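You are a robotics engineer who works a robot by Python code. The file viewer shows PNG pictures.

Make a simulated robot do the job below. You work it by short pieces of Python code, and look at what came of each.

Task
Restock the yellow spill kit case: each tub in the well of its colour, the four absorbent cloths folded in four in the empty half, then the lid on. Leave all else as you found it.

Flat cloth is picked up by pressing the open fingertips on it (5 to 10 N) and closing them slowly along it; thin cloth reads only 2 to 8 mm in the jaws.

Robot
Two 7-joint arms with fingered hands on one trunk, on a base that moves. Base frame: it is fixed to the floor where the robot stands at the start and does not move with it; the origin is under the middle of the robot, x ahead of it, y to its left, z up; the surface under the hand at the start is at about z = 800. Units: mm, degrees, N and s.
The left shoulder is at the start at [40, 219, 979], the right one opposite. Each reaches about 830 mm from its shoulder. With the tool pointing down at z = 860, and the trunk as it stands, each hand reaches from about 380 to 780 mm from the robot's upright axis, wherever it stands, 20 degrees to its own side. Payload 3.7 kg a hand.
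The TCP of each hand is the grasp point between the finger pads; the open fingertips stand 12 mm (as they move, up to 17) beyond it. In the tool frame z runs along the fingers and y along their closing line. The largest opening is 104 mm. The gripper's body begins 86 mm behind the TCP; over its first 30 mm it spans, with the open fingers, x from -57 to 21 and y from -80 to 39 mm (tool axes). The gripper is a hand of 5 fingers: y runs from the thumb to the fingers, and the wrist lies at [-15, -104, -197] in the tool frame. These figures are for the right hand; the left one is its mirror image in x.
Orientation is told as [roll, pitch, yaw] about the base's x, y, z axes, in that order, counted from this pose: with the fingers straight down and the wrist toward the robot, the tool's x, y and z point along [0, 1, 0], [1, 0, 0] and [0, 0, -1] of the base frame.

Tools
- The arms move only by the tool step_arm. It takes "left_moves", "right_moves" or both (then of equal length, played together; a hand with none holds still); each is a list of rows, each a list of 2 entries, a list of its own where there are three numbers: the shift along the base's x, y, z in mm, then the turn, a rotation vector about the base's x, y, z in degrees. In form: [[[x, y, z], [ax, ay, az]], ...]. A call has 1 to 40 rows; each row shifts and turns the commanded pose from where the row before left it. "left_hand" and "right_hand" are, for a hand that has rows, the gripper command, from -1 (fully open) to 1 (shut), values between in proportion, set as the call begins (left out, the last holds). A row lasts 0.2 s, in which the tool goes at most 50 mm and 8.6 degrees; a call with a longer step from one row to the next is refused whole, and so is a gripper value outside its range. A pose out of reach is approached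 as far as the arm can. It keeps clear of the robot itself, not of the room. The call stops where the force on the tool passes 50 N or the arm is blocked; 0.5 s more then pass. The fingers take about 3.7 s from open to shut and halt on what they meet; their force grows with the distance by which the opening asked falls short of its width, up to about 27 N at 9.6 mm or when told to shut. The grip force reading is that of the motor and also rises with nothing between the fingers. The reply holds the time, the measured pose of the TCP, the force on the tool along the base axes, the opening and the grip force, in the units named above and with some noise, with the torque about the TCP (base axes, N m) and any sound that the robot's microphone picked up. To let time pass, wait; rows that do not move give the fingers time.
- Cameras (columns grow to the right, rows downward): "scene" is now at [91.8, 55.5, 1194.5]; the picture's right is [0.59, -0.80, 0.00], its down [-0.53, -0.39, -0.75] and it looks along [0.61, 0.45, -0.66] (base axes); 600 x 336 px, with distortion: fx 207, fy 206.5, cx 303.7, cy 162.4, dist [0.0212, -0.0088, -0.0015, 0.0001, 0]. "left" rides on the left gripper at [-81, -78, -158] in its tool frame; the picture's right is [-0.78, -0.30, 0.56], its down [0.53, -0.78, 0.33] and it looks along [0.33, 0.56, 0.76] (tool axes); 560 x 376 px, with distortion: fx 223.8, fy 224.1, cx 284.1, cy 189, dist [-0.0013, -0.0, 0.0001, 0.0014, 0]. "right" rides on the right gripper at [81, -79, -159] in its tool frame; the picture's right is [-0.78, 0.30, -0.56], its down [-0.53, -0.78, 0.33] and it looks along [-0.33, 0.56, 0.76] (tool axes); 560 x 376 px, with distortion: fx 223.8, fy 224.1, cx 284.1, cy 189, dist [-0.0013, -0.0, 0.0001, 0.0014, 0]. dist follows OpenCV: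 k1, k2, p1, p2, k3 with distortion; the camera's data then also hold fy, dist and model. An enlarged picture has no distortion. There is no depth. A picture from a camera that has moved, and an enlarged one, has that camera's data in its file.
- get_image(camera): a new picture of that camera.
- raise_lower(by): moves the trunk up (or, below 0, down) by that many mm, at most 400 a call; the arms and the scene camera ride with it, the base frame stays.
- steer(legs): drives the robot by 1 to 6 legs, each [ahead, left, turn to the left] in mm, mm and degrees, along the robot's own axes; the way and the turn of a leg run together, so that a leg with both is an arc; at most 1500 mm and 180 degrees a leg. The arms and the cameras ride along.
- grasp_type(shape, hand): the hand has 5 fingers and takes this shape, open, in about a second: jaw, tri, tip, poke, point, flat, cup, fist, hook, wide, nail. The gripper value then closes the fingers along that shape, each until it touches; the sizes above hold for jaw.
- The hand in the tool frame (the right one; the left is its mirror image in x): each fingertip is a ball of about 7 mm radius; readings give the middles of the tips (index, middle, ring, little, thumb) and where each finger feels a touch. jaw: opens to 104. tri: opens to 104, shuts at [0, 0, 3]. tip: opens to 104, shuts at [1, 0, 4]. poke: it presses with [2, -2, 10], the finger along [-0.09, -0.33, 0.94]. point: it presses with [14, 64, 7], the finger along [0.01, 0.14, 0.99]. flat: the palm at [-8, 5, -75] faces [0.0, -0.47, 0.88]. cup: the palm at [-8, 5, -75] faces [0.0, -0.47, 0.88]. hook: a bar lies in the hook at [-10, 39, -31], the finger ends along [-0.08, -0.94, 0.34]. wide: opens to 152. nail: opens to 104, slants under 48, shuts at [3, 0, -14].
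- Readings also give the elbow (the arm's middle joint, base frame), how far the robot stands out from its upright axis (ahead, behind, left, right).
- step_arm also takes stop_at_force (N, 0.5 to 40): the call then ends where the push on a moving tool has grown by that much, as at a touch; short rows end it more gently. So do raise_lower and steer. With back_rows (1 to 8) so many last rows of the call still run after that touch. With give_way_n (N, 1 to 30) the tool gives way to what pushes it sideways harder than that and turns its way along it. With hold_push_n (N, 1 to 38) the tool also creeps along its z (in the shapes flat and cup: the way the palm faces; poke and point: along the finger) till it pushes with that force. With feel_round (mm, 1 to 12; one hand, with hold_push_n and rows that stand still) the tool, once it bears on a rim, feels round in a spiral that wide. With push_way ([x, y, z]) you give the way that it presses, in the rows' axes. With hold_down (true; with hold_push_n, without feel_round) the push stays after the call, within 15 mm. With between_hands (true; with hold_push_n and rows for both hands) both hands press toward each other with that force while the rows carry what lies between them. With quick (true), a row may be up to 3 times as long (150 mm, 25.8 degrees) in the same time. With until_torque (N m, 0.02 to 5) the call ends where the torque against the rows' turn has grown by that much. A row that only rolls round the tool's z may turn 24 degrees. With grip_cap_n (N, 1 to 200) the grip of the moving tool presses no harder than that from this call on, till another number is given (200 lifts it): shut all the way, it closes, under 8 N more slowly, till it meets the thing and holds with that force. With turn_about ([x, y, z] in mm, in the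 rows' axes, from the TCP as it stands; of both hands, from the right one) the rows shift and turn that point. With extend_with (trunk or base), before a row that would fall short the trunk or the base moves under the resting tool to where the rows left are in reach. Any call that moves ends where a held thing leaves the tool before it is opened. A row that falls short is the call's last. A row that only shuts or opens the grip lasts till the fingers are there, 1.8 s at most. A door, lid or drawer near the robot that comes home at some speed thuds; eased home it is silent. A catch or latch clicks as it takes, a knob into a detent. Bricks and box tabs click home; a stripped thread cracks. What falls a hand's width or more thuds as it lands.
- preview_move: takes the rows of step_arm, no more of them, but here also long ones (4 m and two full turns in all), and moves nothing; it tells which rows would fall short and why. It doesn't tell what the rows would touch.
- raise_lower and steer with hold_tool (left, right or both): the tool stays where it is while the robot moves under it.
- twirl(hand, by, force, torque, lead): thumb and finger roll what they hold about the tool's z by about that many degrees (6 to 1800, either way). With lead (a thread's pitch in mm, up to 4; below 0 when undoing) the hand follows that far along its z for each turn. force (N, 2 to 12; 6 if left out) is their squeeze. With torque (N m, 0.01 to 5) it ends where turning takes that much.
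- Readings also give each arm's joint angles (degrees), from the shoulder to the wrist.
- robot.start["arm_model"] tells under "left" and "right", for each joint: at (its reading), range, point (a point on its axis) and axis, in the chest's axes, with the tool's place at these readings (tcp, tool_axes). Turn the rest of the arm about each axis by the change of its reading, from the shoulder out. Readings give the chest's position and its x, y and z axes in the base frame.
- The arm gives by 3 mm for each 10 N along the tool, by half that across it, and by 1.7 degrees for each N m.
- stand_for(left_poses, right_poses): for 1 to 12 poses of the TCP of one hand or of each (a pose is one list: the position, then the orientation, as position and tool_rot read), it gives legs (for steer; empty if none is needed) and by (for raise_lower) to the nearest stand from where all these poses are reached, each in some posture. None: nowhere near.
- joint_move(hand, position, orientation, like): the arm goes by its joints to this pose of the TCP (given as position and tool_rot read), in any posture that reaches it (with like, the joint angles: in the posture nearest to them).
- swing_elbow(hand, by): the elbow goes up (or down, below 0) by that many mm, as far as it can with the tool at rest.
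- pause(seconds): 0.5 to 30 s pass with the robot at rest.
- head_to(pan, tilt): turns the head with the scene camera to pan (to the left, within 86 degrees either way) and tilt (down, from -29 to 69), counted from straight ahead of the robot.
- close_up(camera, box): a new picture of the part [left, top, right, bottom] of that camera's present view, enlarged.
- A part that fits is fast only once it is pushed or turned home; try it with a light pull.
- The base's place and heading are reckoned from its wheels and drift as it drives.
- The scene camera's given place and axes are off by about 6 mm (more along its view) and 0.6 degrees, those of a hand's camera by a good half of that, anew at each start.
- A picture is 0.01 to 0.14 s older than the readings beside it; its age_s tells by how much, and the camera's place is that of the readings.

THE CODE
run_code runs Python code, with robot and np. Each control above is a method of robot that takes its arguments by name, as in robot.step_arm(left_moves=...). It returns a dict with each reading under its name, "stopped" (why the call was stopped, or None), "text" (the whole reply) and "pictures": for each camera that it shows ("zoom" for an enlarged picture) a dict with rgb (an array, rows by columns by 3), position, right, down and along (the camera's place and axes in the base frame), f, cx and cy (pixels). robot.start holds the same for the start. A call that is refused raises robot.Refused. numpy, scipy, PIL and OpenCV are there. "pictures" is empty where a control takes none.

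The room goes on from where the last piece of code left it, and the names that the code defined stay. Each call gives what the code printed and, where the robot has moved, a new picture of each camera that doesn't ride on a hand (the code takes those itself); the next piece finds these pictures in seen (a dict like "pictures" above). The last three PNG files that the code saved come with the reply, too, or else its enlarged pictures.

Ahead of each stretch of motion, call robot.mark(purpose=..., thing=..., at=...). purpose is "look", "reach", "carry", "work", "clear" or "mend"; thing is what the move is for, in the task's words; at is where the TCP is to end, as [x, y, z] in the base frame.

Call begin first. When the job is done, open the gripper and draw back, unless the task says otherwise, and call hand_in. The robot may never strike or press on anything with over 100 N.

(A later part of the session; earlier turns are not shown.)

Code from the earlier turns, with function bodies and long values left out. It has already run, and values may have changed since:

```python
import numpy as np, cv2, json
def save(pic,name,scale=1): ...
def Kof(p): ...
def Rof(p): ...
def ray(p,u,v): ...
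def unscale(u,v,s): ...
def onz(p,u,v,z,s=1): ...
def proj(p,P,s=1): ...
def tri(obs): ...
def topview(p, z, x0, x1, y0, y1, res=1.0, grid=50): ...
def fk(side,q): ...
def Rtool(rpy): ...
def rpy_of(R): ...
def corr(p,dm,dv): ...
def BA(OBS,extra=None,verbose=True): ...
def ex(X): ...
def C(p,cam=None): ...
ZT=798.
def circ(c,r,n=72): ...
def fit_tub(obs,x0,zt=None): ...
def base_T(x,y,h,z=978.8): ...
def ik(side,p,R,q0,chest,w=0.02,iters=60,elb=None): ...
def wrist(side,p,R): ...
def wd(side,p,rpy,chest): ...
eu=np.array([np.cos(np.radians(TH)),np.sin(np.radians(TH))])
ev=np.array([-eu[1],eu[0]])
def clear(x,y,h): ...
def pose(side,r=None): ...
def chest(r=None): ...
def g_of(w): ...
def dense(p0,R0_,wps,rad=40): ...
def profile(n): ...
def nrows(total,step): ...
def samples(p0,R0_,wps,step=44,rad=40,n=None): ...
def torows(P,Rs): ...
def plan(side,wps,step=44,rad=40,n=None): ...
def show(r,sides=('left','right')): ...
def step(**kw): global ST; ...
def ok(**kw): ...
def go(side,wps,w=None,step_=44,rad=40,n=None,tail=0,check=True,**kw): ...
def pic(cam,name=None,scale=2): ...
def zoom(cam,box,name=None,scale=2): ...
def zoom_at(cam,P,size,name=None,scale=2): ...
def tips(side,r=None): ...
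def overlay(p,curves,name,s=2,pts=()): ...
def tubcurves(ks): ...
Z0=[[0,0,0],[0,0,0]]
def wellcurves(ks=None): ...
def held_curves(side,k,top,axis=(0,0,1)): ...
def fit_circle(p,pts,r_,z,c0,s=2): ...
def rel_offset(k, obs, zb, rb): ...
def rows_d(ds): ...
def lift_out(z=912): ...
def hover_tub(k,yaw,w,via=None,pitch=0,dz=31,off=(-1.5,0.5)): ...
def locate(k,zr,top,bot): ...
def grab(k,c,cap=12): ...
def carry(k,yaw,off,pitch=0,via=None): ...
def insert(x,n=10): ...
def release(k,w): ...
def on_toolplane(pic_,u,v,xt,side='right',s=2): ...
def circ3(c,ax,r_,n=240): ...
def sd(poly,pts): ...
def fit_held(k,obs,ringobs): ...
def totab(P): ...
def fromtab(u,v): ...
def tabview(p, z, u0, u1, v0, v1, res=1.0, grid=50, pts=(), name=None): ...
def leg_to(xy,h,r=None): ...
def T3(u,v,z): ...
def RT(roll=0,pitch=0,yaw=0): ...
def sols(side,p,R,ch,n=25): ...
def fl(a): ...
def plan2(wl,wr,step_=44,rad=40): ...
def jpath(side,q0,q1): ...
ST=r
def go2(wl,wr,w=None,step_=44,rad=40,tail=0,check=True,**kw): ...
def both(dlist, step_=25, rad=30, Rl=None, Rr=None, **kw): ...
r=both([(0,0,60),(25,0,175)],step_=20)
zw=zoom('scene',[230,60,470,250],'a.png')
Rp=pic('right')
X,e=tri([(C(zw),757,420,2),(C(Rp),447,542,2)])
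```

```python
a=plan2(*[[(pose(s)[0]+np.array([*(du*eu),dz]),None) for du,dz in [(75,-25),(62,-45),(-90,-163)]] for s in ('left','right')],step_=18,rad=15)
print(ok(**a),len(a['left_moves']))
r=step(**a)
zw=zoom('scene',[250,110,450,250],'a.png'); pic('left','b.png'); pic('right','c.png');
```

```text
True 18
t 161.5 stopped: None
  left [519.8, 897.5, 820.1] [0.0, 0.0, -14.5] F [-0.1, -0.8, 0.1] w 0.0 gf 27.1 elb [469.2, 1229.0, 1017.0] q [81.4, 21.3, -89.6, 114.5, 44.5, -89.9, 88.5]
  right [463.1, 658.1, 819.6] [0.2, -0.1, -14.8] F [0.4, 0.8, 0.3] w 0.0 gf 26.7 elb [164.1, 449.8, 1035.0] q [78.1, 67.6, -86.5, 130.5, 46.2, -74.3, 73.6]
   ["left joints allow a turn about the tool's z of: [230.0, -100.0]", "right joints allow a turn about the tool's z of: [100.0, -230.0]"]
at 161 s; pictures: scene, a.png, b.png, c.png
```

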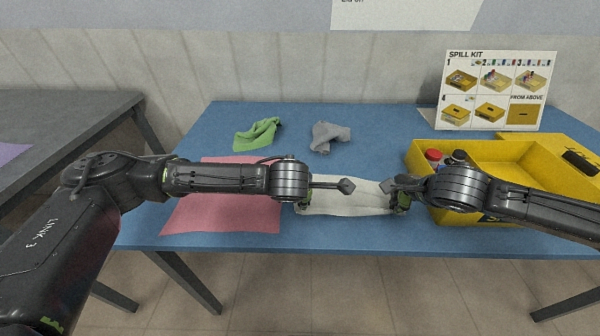

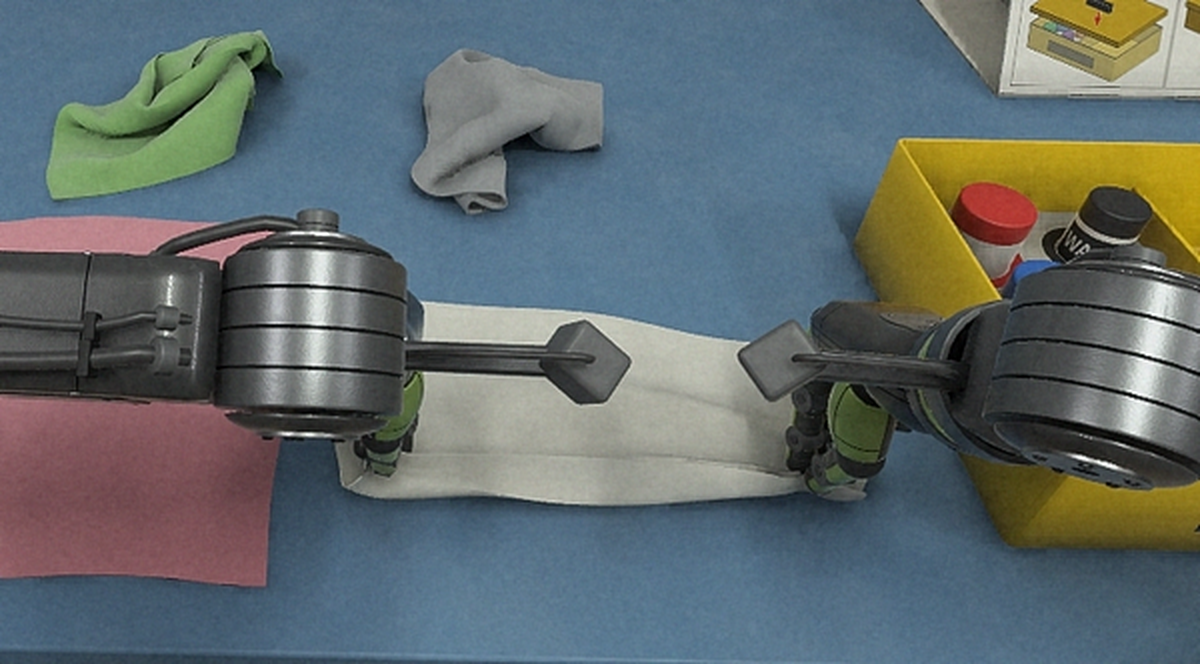

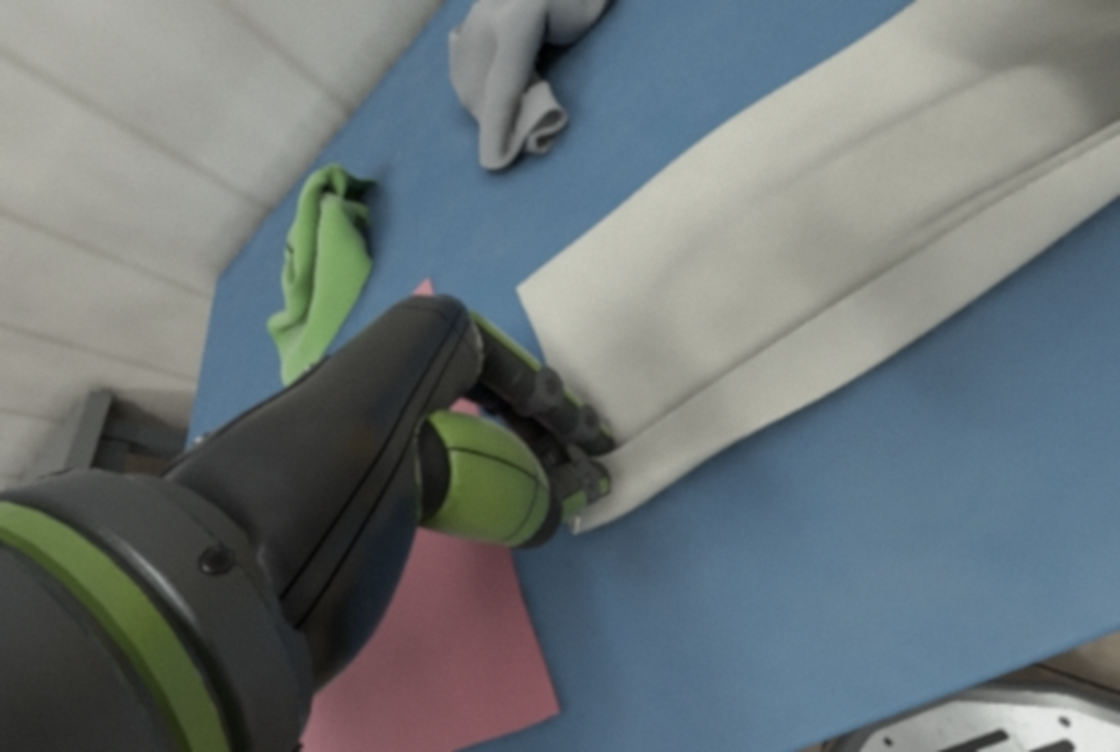

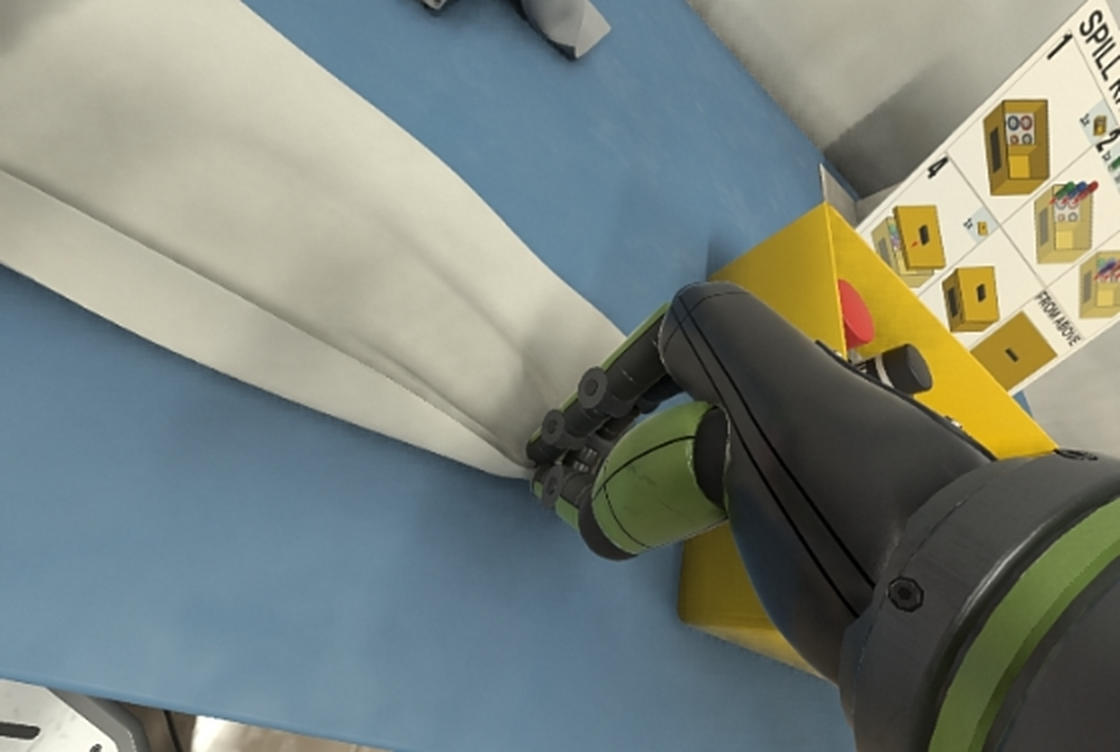

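```python
robot.mark(purpose="clear",thing="white absorbent cloth",at=fl(T3(110,855,900)))
r=step(left_moves=[Z0],right_moves=[Z0],left_hand=g_of(34),right_hand=g_of(34))
zoom_at('right',pose('right')[0]+[0,20,-15],200,'c.png')
pl,pr=pose('left')[0],pose('right')[0]
r=go2([(pl+[0,0,40],None),(T3(130,1080,930),RT(0,0,0))],[(pr+[0,0,40],None),(T3(140,740,930),RT(0,0,15))],step_=35)
zw=zoom('scene',[270,140,430,250],'a.png'); tabview(C(zw),ZT+4,30,300,670,1050,0.4,25,name='b.png');
```

```text
t 162.6 stopped: None
  left [519.8, 897.4, 820.4] [0.1, 0.1, -14.6] F [0.1, 0.0, 0.4] w 35.6 gf 0.0 elb [469.2, 1229.0, 1017.0] q [81.4, 21.3, -89.6, 114.4, 44.6, -89.9, 88.4]
  right [463.3, 657.7, 819.8] [0.2, -0.1, -14.8] F [0.1, -0.1, 0.1] w 34.6 gf 0.1 elb [164.1, 449.8, 1035.0] q [78.1, 67.6, -86.5, 130.4, 46.3, -74.3, 73.5]
   ["left joints allow a turn about the tool's z of: [230.0, -100.0]", "right joints allow a turn about the tool's z of: [100.0, -230.0]"]
t 164.8 stopped: None
  left [558.7, 993.2, 930.2] [-0.1, -0.1, -10.5] F [-0.2, 0.0, 0.0] w 35.4 gf 0.0 elb [447.1, 1317.0, 1075.1] q [91.3, 37.9, -78.8, 119.1, 60.1, -92.8, 77.3]
  right [504.0, 657.7, 930.2] [0.1, 0.0, 4.4] F [0.2, -0.1, 0.2] w 34.8 gf 0.0 elb [177.2, 453.1, 1070.1] q [90.1, 65.6, -77.4, 118.6, 72.7, -72.1, 40.4]
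   ["left joints allow a turn about the tool's z of: [220.0, -130.0]", "right joints allow a turn about the tool's z of: [150.0, -190.0]"]
at 165 s; pictures: scene, c.png, a.png, b.png
```

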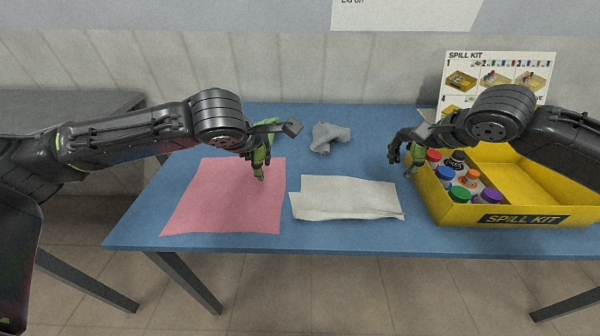

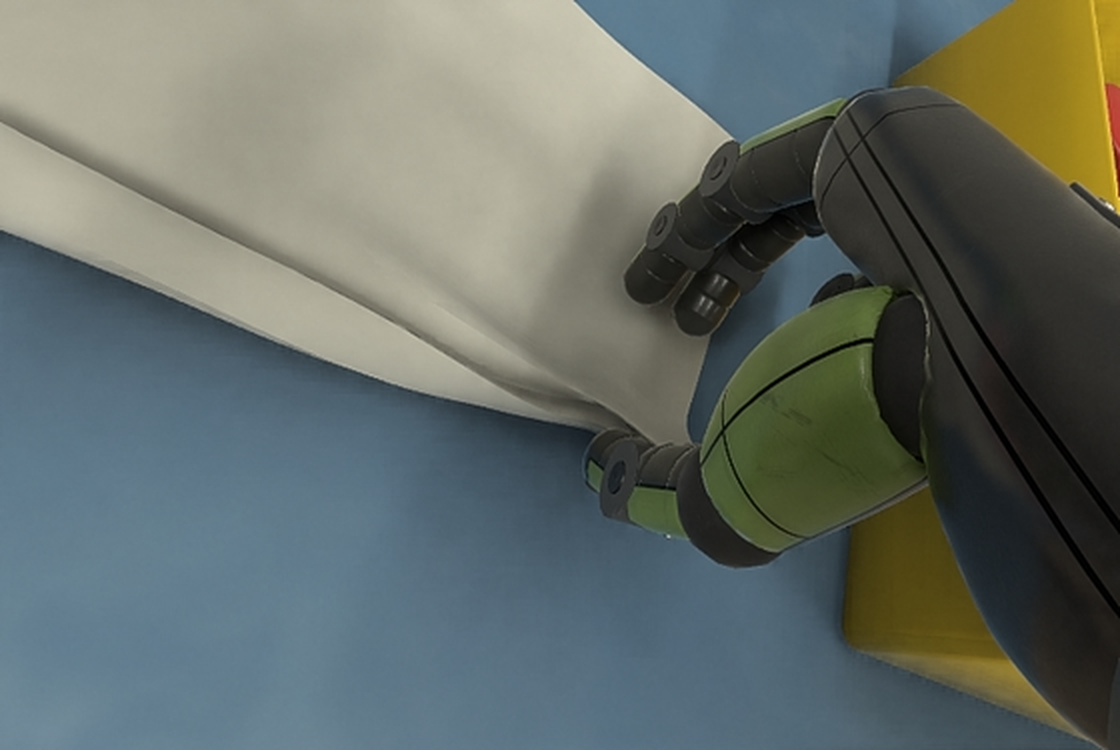

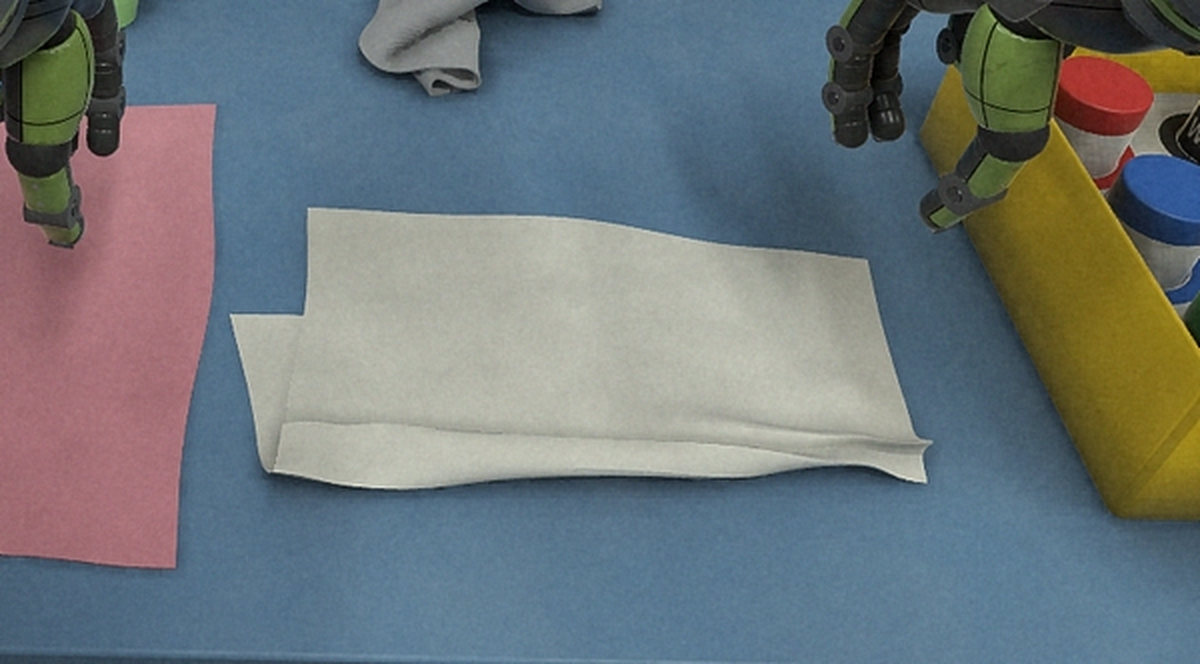

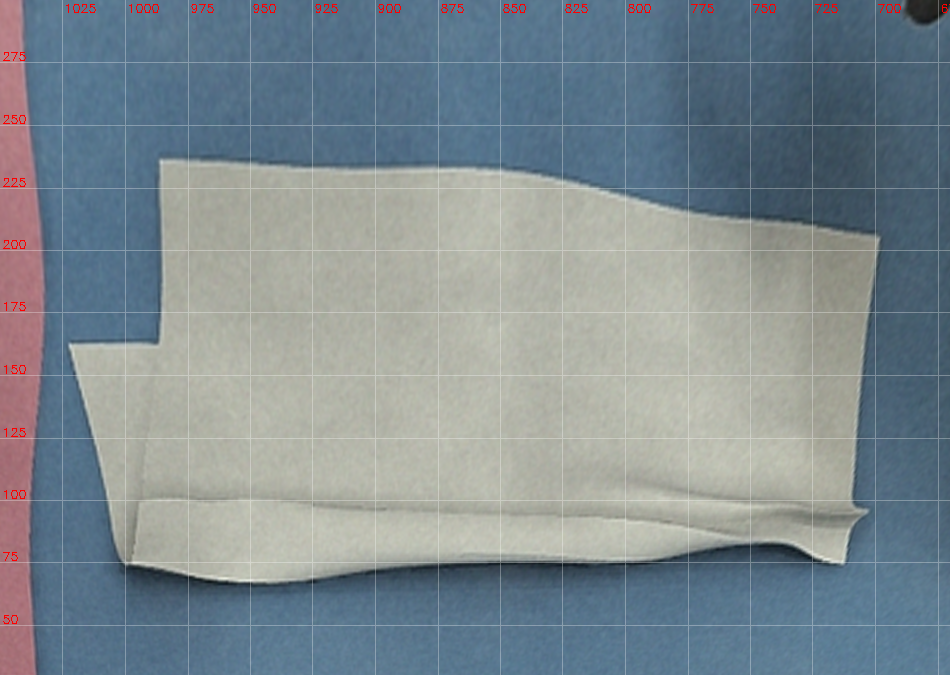

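```python
def pinch2(n_=7,tail=3):
    rw=rows_d([[0,0,-3.5],[0,0,-2.5]])+[Z0]*tail
    step(left_moves=rw,right_moves=rw,hold_push_n=n_)
    r=step(left_moves=[Z0]*4,right_moves=[Z0]*4,left_hand=1,right_hand=1,hold_push_n=n_)
    print(r['left_fingertips'],r['right_fingertips']); return r
robot.mark(purpose="mend",thing="white absorbent cloth: uneven first fold",at=fl(T3(200,845,811)))
r=go2([(T3(213,967,850),RT(0,0,-6)),(T3(214,967,820),RT(0,0,-6))],[(T3(186,722,850),RT(0,0,-6)),(T3(187,721,819),RT(0,0,-6))],w=24,step_=30,rad=20)
zoom_at('left',pose('left')[0],200,'b.png'); zoom_at('right',pose('right')[0],200,'c.png');
print(totab(tips('left')[[0,1,4]]),totab(tips('right')[[0,1,4]]))
```

```text
t 166.9 stopped: None
  left [619.2, 865.9, 820.0] [0.1, 0.0, -17.0] F [-0.2, -0.1, 0.2] w 23.2 gf 0.1 elb [471.9, 1201.1, 1018.9] q [81.9, 16.2, -87.4, 90.4, 47.4, -76.9, 71.2]
  right [546.8, 629.4, 818.4] [0.0, -0.1, -16.7] F [0.0, 0.2, 0.7] w 23.8 gf 0.0 elb [209.1, 466.1, 1035.0] q [81.4, 59.1, -87.7, 111.1, 50.4, -69.1, 65.9]
   ["left joints allow a turn about the tool's z of: [120.0, -100.0]", "right joints allow a turn about the tool's z of: [130.0, -200.0]"]
[[232.1 956.2]
 [233.9 973.5]
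 [194.1 968.7]] [[207.  729. ]
 [205.2 709.9]
 [167.6 723. ]]
at 167 s; pictures: scene, b.png, c.png
```

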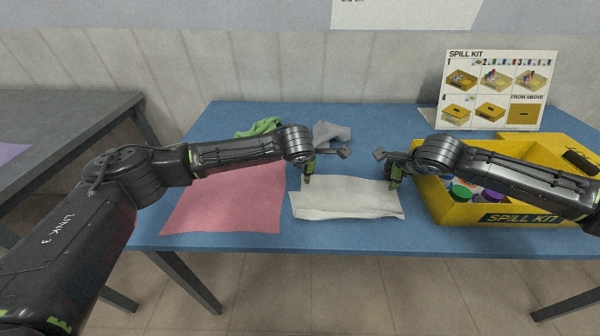

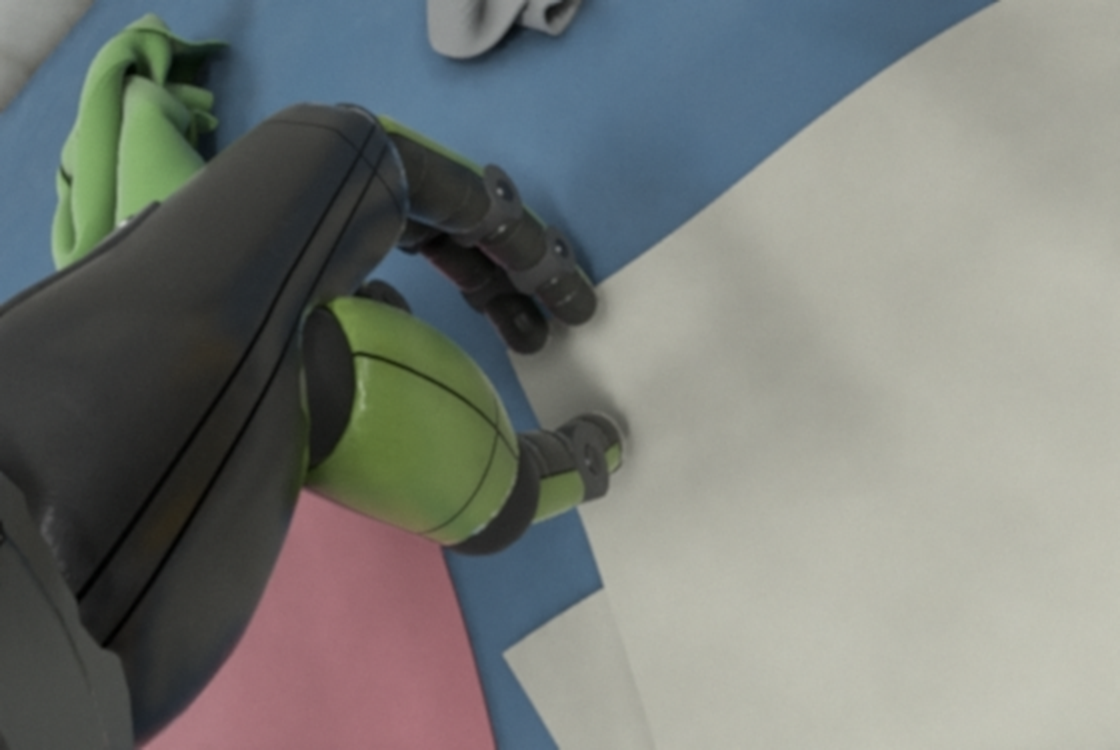

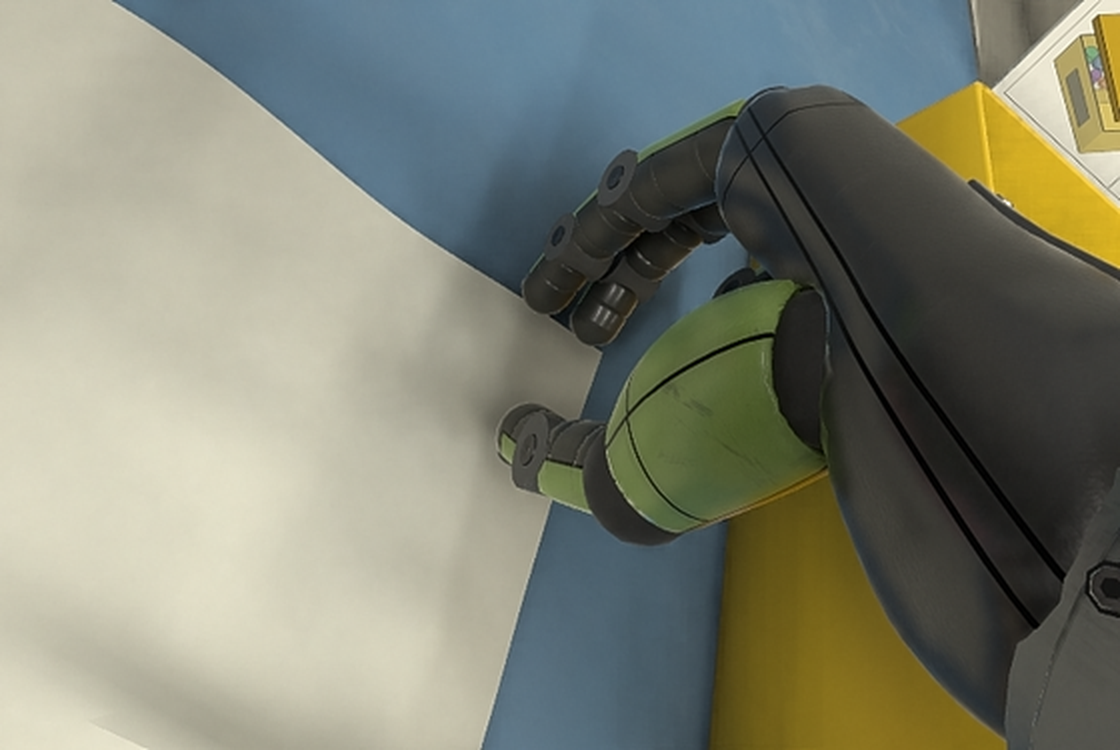

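```python
zl=zoom_at('left',pose('left')[0],200); zr=zoom_at('right',pose('right')[0],200)
def intool(side,pic_,uv,z):
    p,R=pose(side); return np.array([R.T@(onz(C(pic_),u,v,z,2)-p) for u,v in uv])
print(intool('right',zr,[(603,350),(520,295),(550,500)],801)); print(intool('left',zl,[(600,285),(512,365),(580,510)],802.5))
```

```text
[[-19.5  23.3  17.4]
 [ 12.8  23.9  17.4]
 [-17.6 -25.2  17.4]]
[[-12.8  27.4  17.5]
 [ 24.1  20.5  17.5]
 [ 17.1 -27.9  17.5]]
at 167 s; pictures: 257_zoom.png, 259_zoom.png
```

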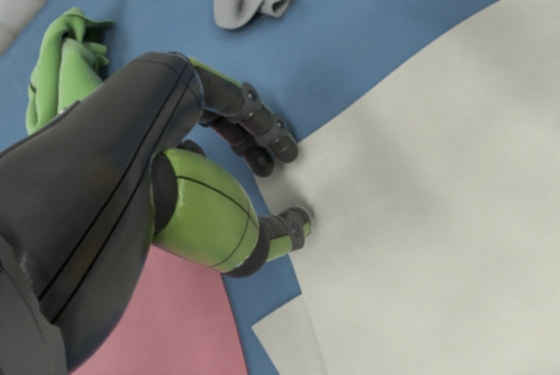

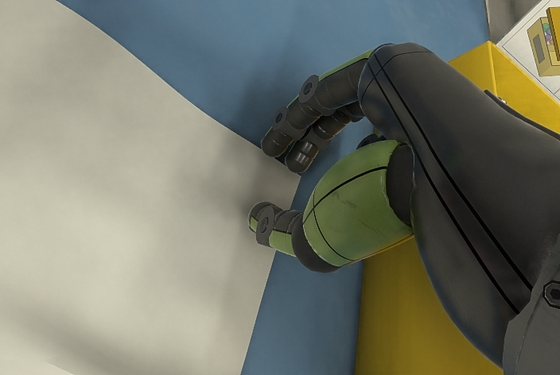

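```python
r=pinch2()
zoom_at('right',pose('right')[0],120,'c.png')
r=go2([(T3(205,967,900),RT(0,0,-4)),(T3(225,972,1100),RT(0,0,0))],[(T3(190,721,900),RT(0,0,-4)),(T3(225,725,1100),RT(0,0,0))],step_=28)
S=pic('scene','a.png'); pic('right','b.png');
```

```text
t 168.4 stopped: None
  left [619.6, 866.3, 812.0] [0.0, -0.3, -16.9] F [-0.2, 0.7, 8.7] w 24.8 gf 0.1 elb [471.0, 1200.9, 1013.1] q [80.9, 16.2, -87.7, 89.9, 46.2, -75.9, 71.3]
  right [546.9, 629.8, 809.8] [0.2, -0.1, -16.6] F [-1.4, 0.4, 8.7] w 21.9 gf 0.0 elb [210.0, 467.1, 1030.7] q [80.1, 58.8, -87.8, 110.2, 49.5, -67.9, 66.1]
   ["left joints allow a turn about the tool's z of: [120.0, -100.0]", "right joints allow a turn about the tool's z of: [130.0, -200.0]"]
t 171.3 stopped: None
  left [619.6, 865.8, 812.2] [-0.1, -0.2, -16.9] F [-0.3, -0.3, 7.6] w 0.0 gf 27.1 elb [471.0, 1200.9, 1013.1] q [80.9, 16.2, -87.5, 89.9, 46.3, -76.0, 71.3]
  right [548.0, 629.3, 808.5] [0.3, -0.5, -16.7] F [0.4, 0.6, 7.2] w 0.0 gf 27.1 elb [209.2, 466.9, 1030.1] q [79.7, 58.9, -87.8, 110.4, 48.7, -67.5, 66.5]
   ["left joints allow a turn about the tool's z of: [120.0, -100.0]", "right joints allow a turn about the tool's z of: [130.0, -200.0]"]
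[[-9.7, 3.1, 3.9], [9.6, 4.3, 4.4], [24.8, -5.3, -65.0], [36.5, -6.2, -70.2], [0.5, -9.2, 2.9]] [[8.5, -1.2, 2.7], [-9.0, -2.4, 2.0], [-25.4, -3.8, -65.0], [-36.7, -6.3, -69.7], [0.2, -3.3, 1.0]]
t 174.2 stopped: None
  left [630.7, 869.1, 1095.4] [0.1, 0.3, -11.0] F [-0.4, 0.0, -0.3] w 0.0 gf 27.0 elb [457.2, 1158.1, 1165.1] q [107.7, 7.8, -70.7, 70.5, 66.7, -98.0, 57.0]
  right [583.3, 625.9, 1096.9] [-0.4, 0.7, -11.2] F [0.2, 0.3, 0.0] w 0.0 gf 3.0 elb [260.1, 507.9, 1145.8] q [109.6, 45.3, -74.4, 84.7, 77.2, -92.9, 38.1]
   ["left joints allow a turn about the tool's z of: [90.0, -60.0]", "right joints allow a turn about the tool's z of: [100.0, -90.0]"]
at 175 s; pictures: scene, c.png, a.png, b.png
```

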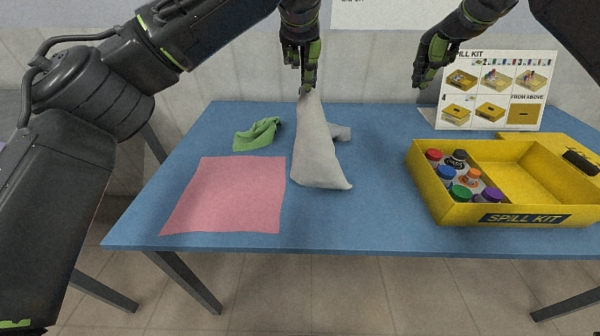

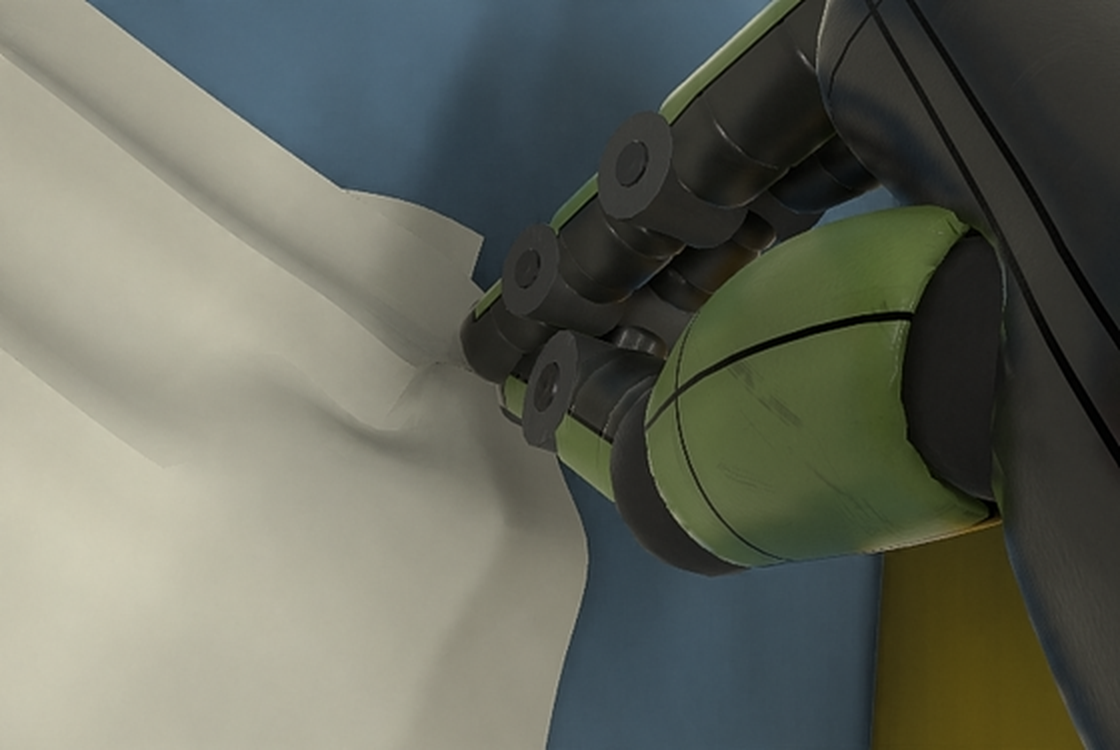

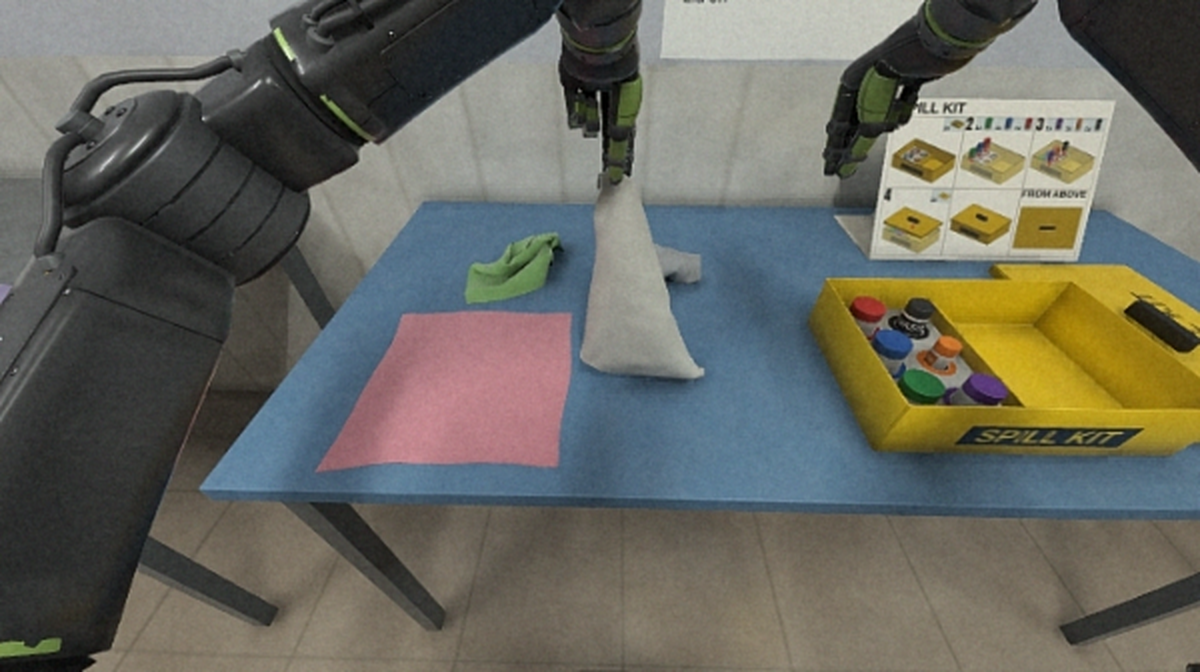

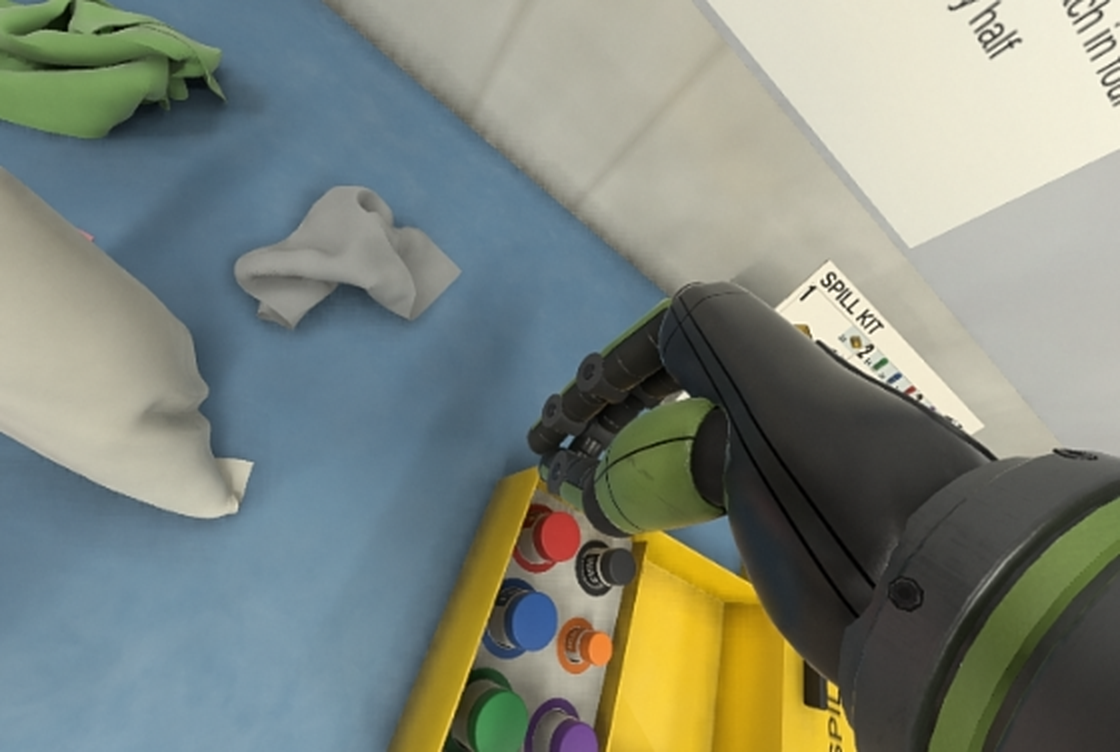

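```python
print(ST['right_fingertips'],ST['left_fingertips'])
zs=zoom('scene',[225,80,425,200],'a.png'); zl=pic('left','b.png'); zr=zoom('right',[0,60,260,280],'c.png')
```

```text
[[9.1, 3.8, 3.9], [-9.8, 2.0, 4.3], [-25.3, -5.9, -61.2], [-36.8, -7.0, -66.0], [-0.3, -4.0, 1.9]] [[-9.7, 3.1, 3.9], [9.6, 4.3, 4.4], [24.7, -5.0, -64.3], [37.0, -5.4, -70.9], [0.5, -9.2, 2.9]]
at 178 s; pictures: a.png, b.png, c.png
```

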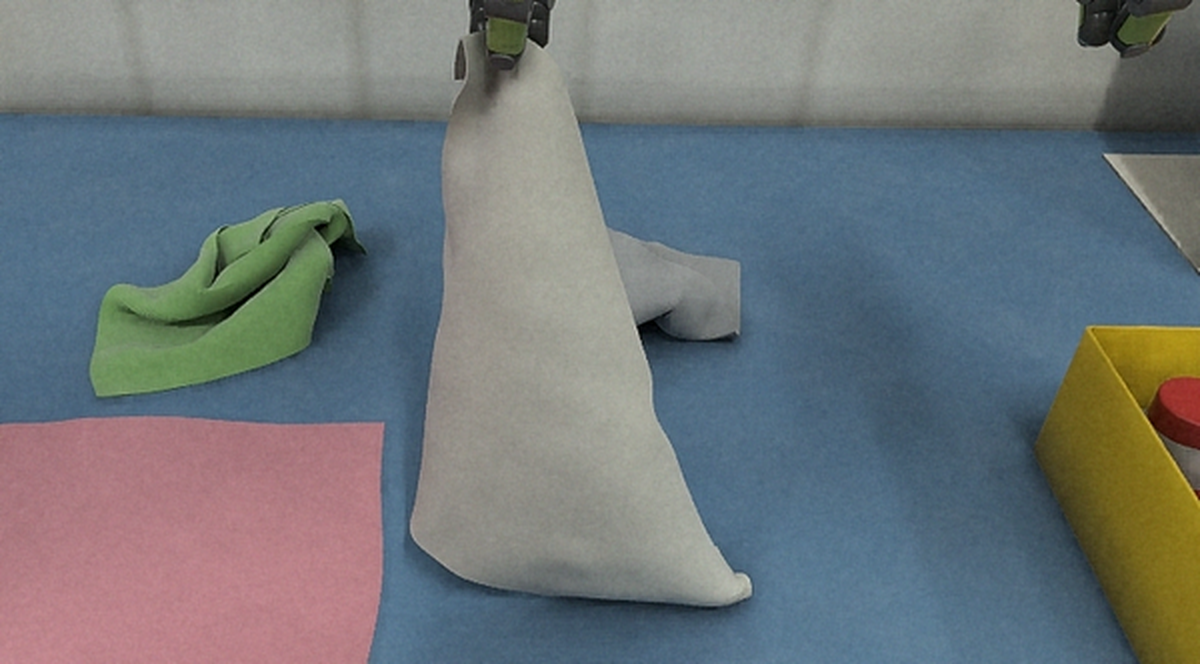

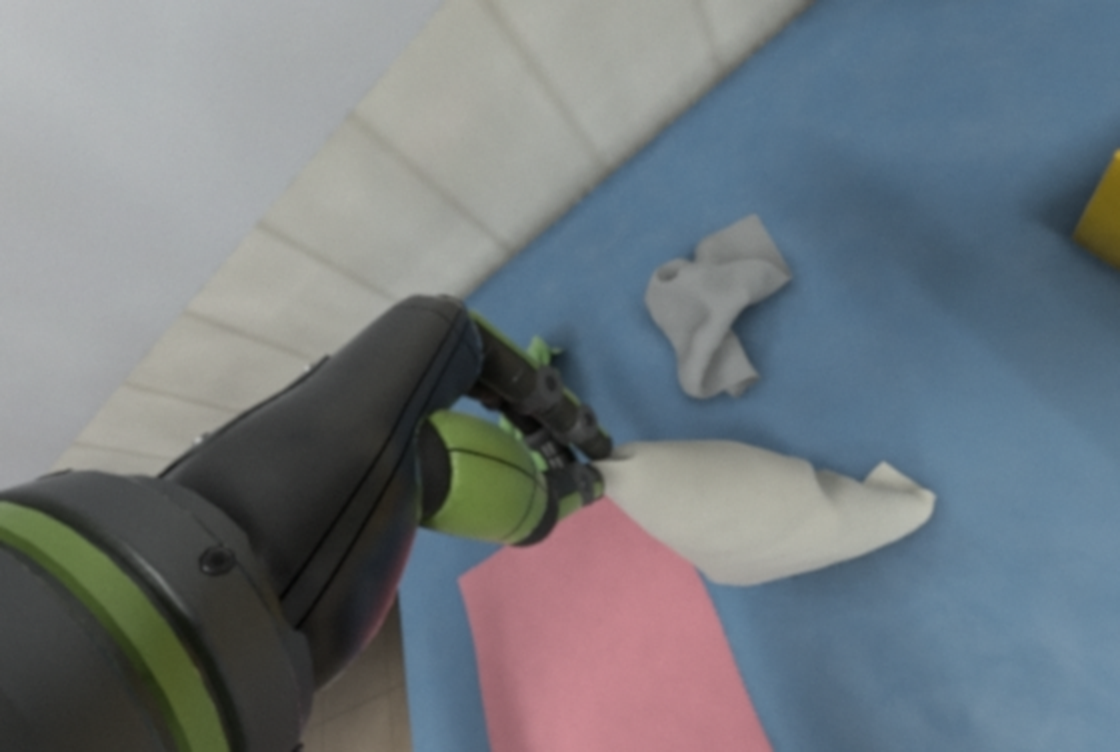

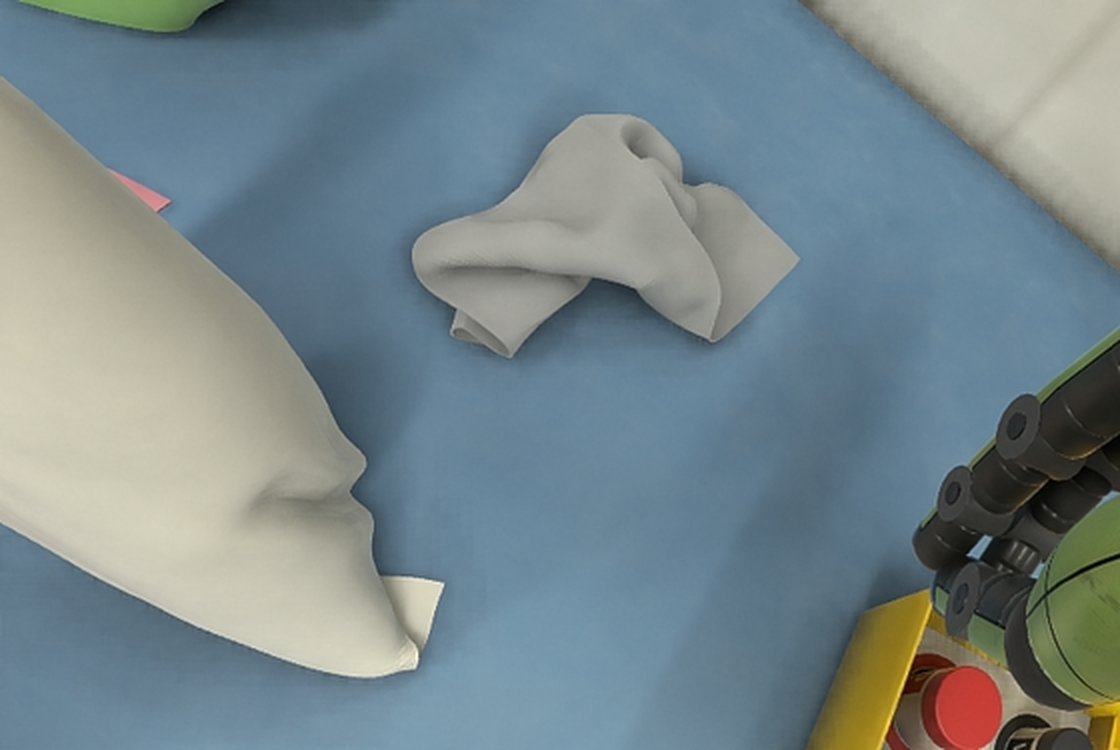

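```python
r=go('left',[(T3(205,965,1170),RT(0,0,-25)),(T3(180,960,1215),RT(0,0,-75))],step_=22,tail=3)
S=pic('scene','a.png'); pic('right','b.png'); pic('left','c.png');
```

```text
t 182.9 stopped: None
  left [584.9, 866.2, 1215.4] [-0.1, 0.0, -85.9] F [-0.2, -0.2, 0.0] w 0.0 gf 27.0 elb [426.0, 1116.9, 1216.9] q [116.9, -1.2, -49.5, 32.5, 94.0, -102.3, -28.3]
   ["left joints allow a turn about the tool's z of: [10.0, -110.0]"]
at 184 s; pictures: scene, a.png, b.png, c.png
```

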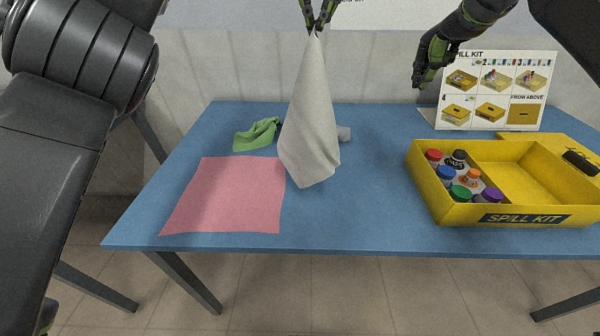

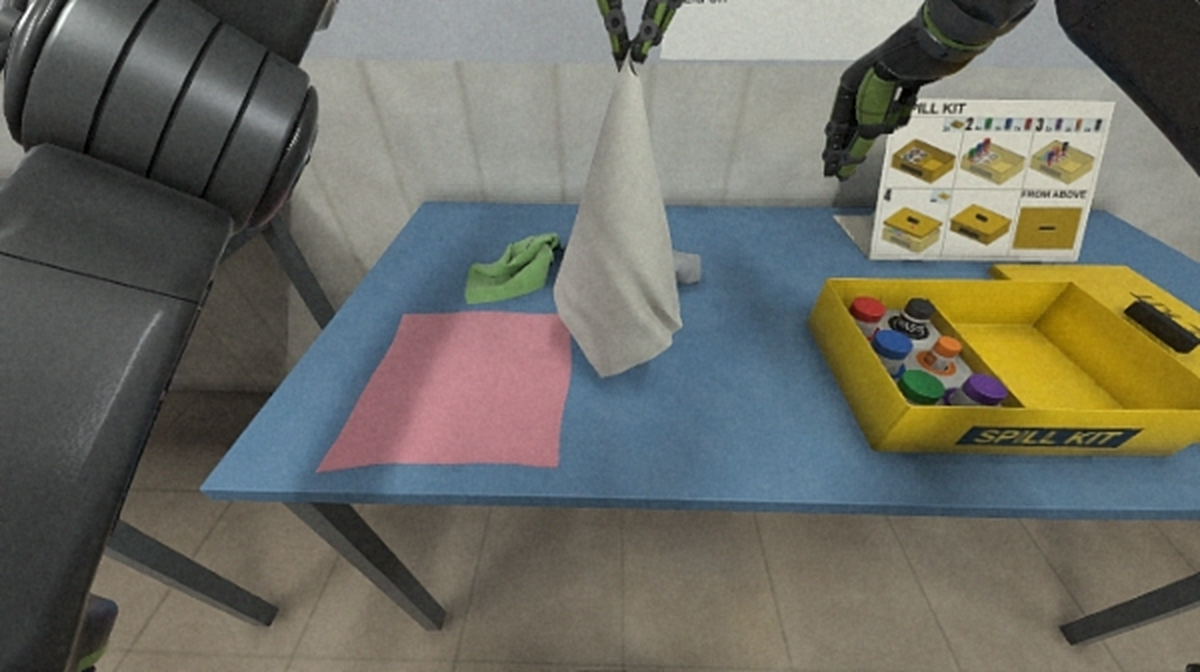

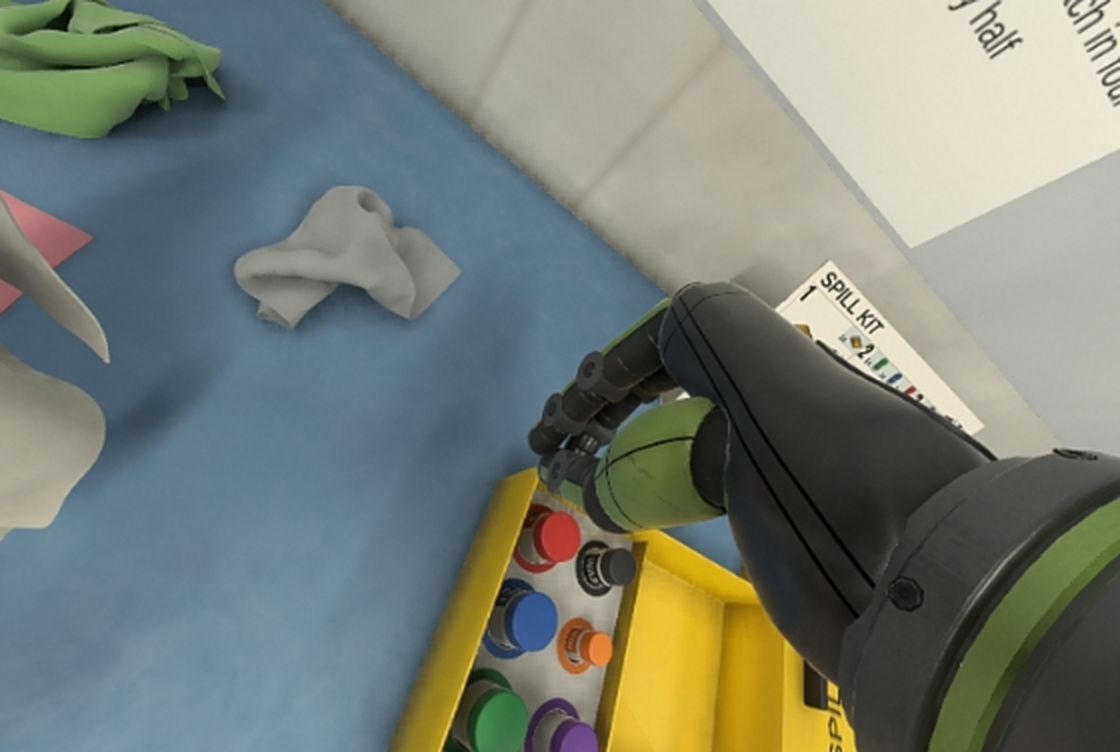

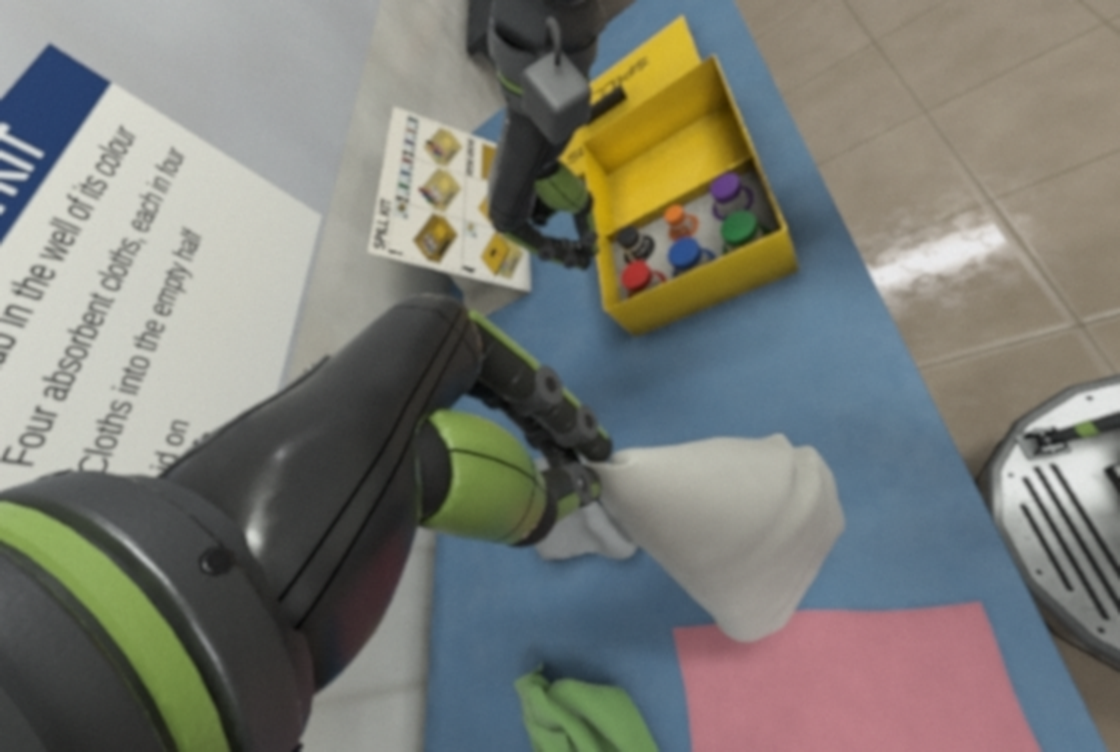

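```python
zr=zoom('right',[0,85,200,275],'a.png'); Rq=pic('right'); zs=zoom('scene',[230,90,410,195],'b.png')
A=pose('left')[0]+pose('left')[1]@[0,-3,5]
def on_sphere(pic_,u,v,c,rad,s=2):
    o,w=ray(C(pic_),*unscale(u,v,s)); b=(o-c)@w; D=b*b-((o-c)@(o-c)-rad*rad)
    return [o+w*(-b+sg*np.sqrt(max(D,0))) for sg in (-1,1)],D
def tz(P): return np.array([*totab(P),P[2]])
for rad in (265,275,285):
    Ps,D=on_sphere(Rq,108,360,A,rad); print(rad,[tz(P) for P in Ps],D>0)
print(tz(A),tz(C(Rq)['position']))
```

```text
265 [array([ 122.3,  763.4, 1374.6]), array([210.2, 916.3, 951.4])] True
275 [array([ 120.1,  759.5, 1385.3]), array([212.4, 920.2, 940.8])] True
285 [array([ 118. ,  755.7, 1395.7]), array([214.6, 923.9, 930.3])] True
[ 179.4  963.4 1210.4] [ 147.4  806.9 1254.1]
at 184 s; pictures: a.png, b.png
```

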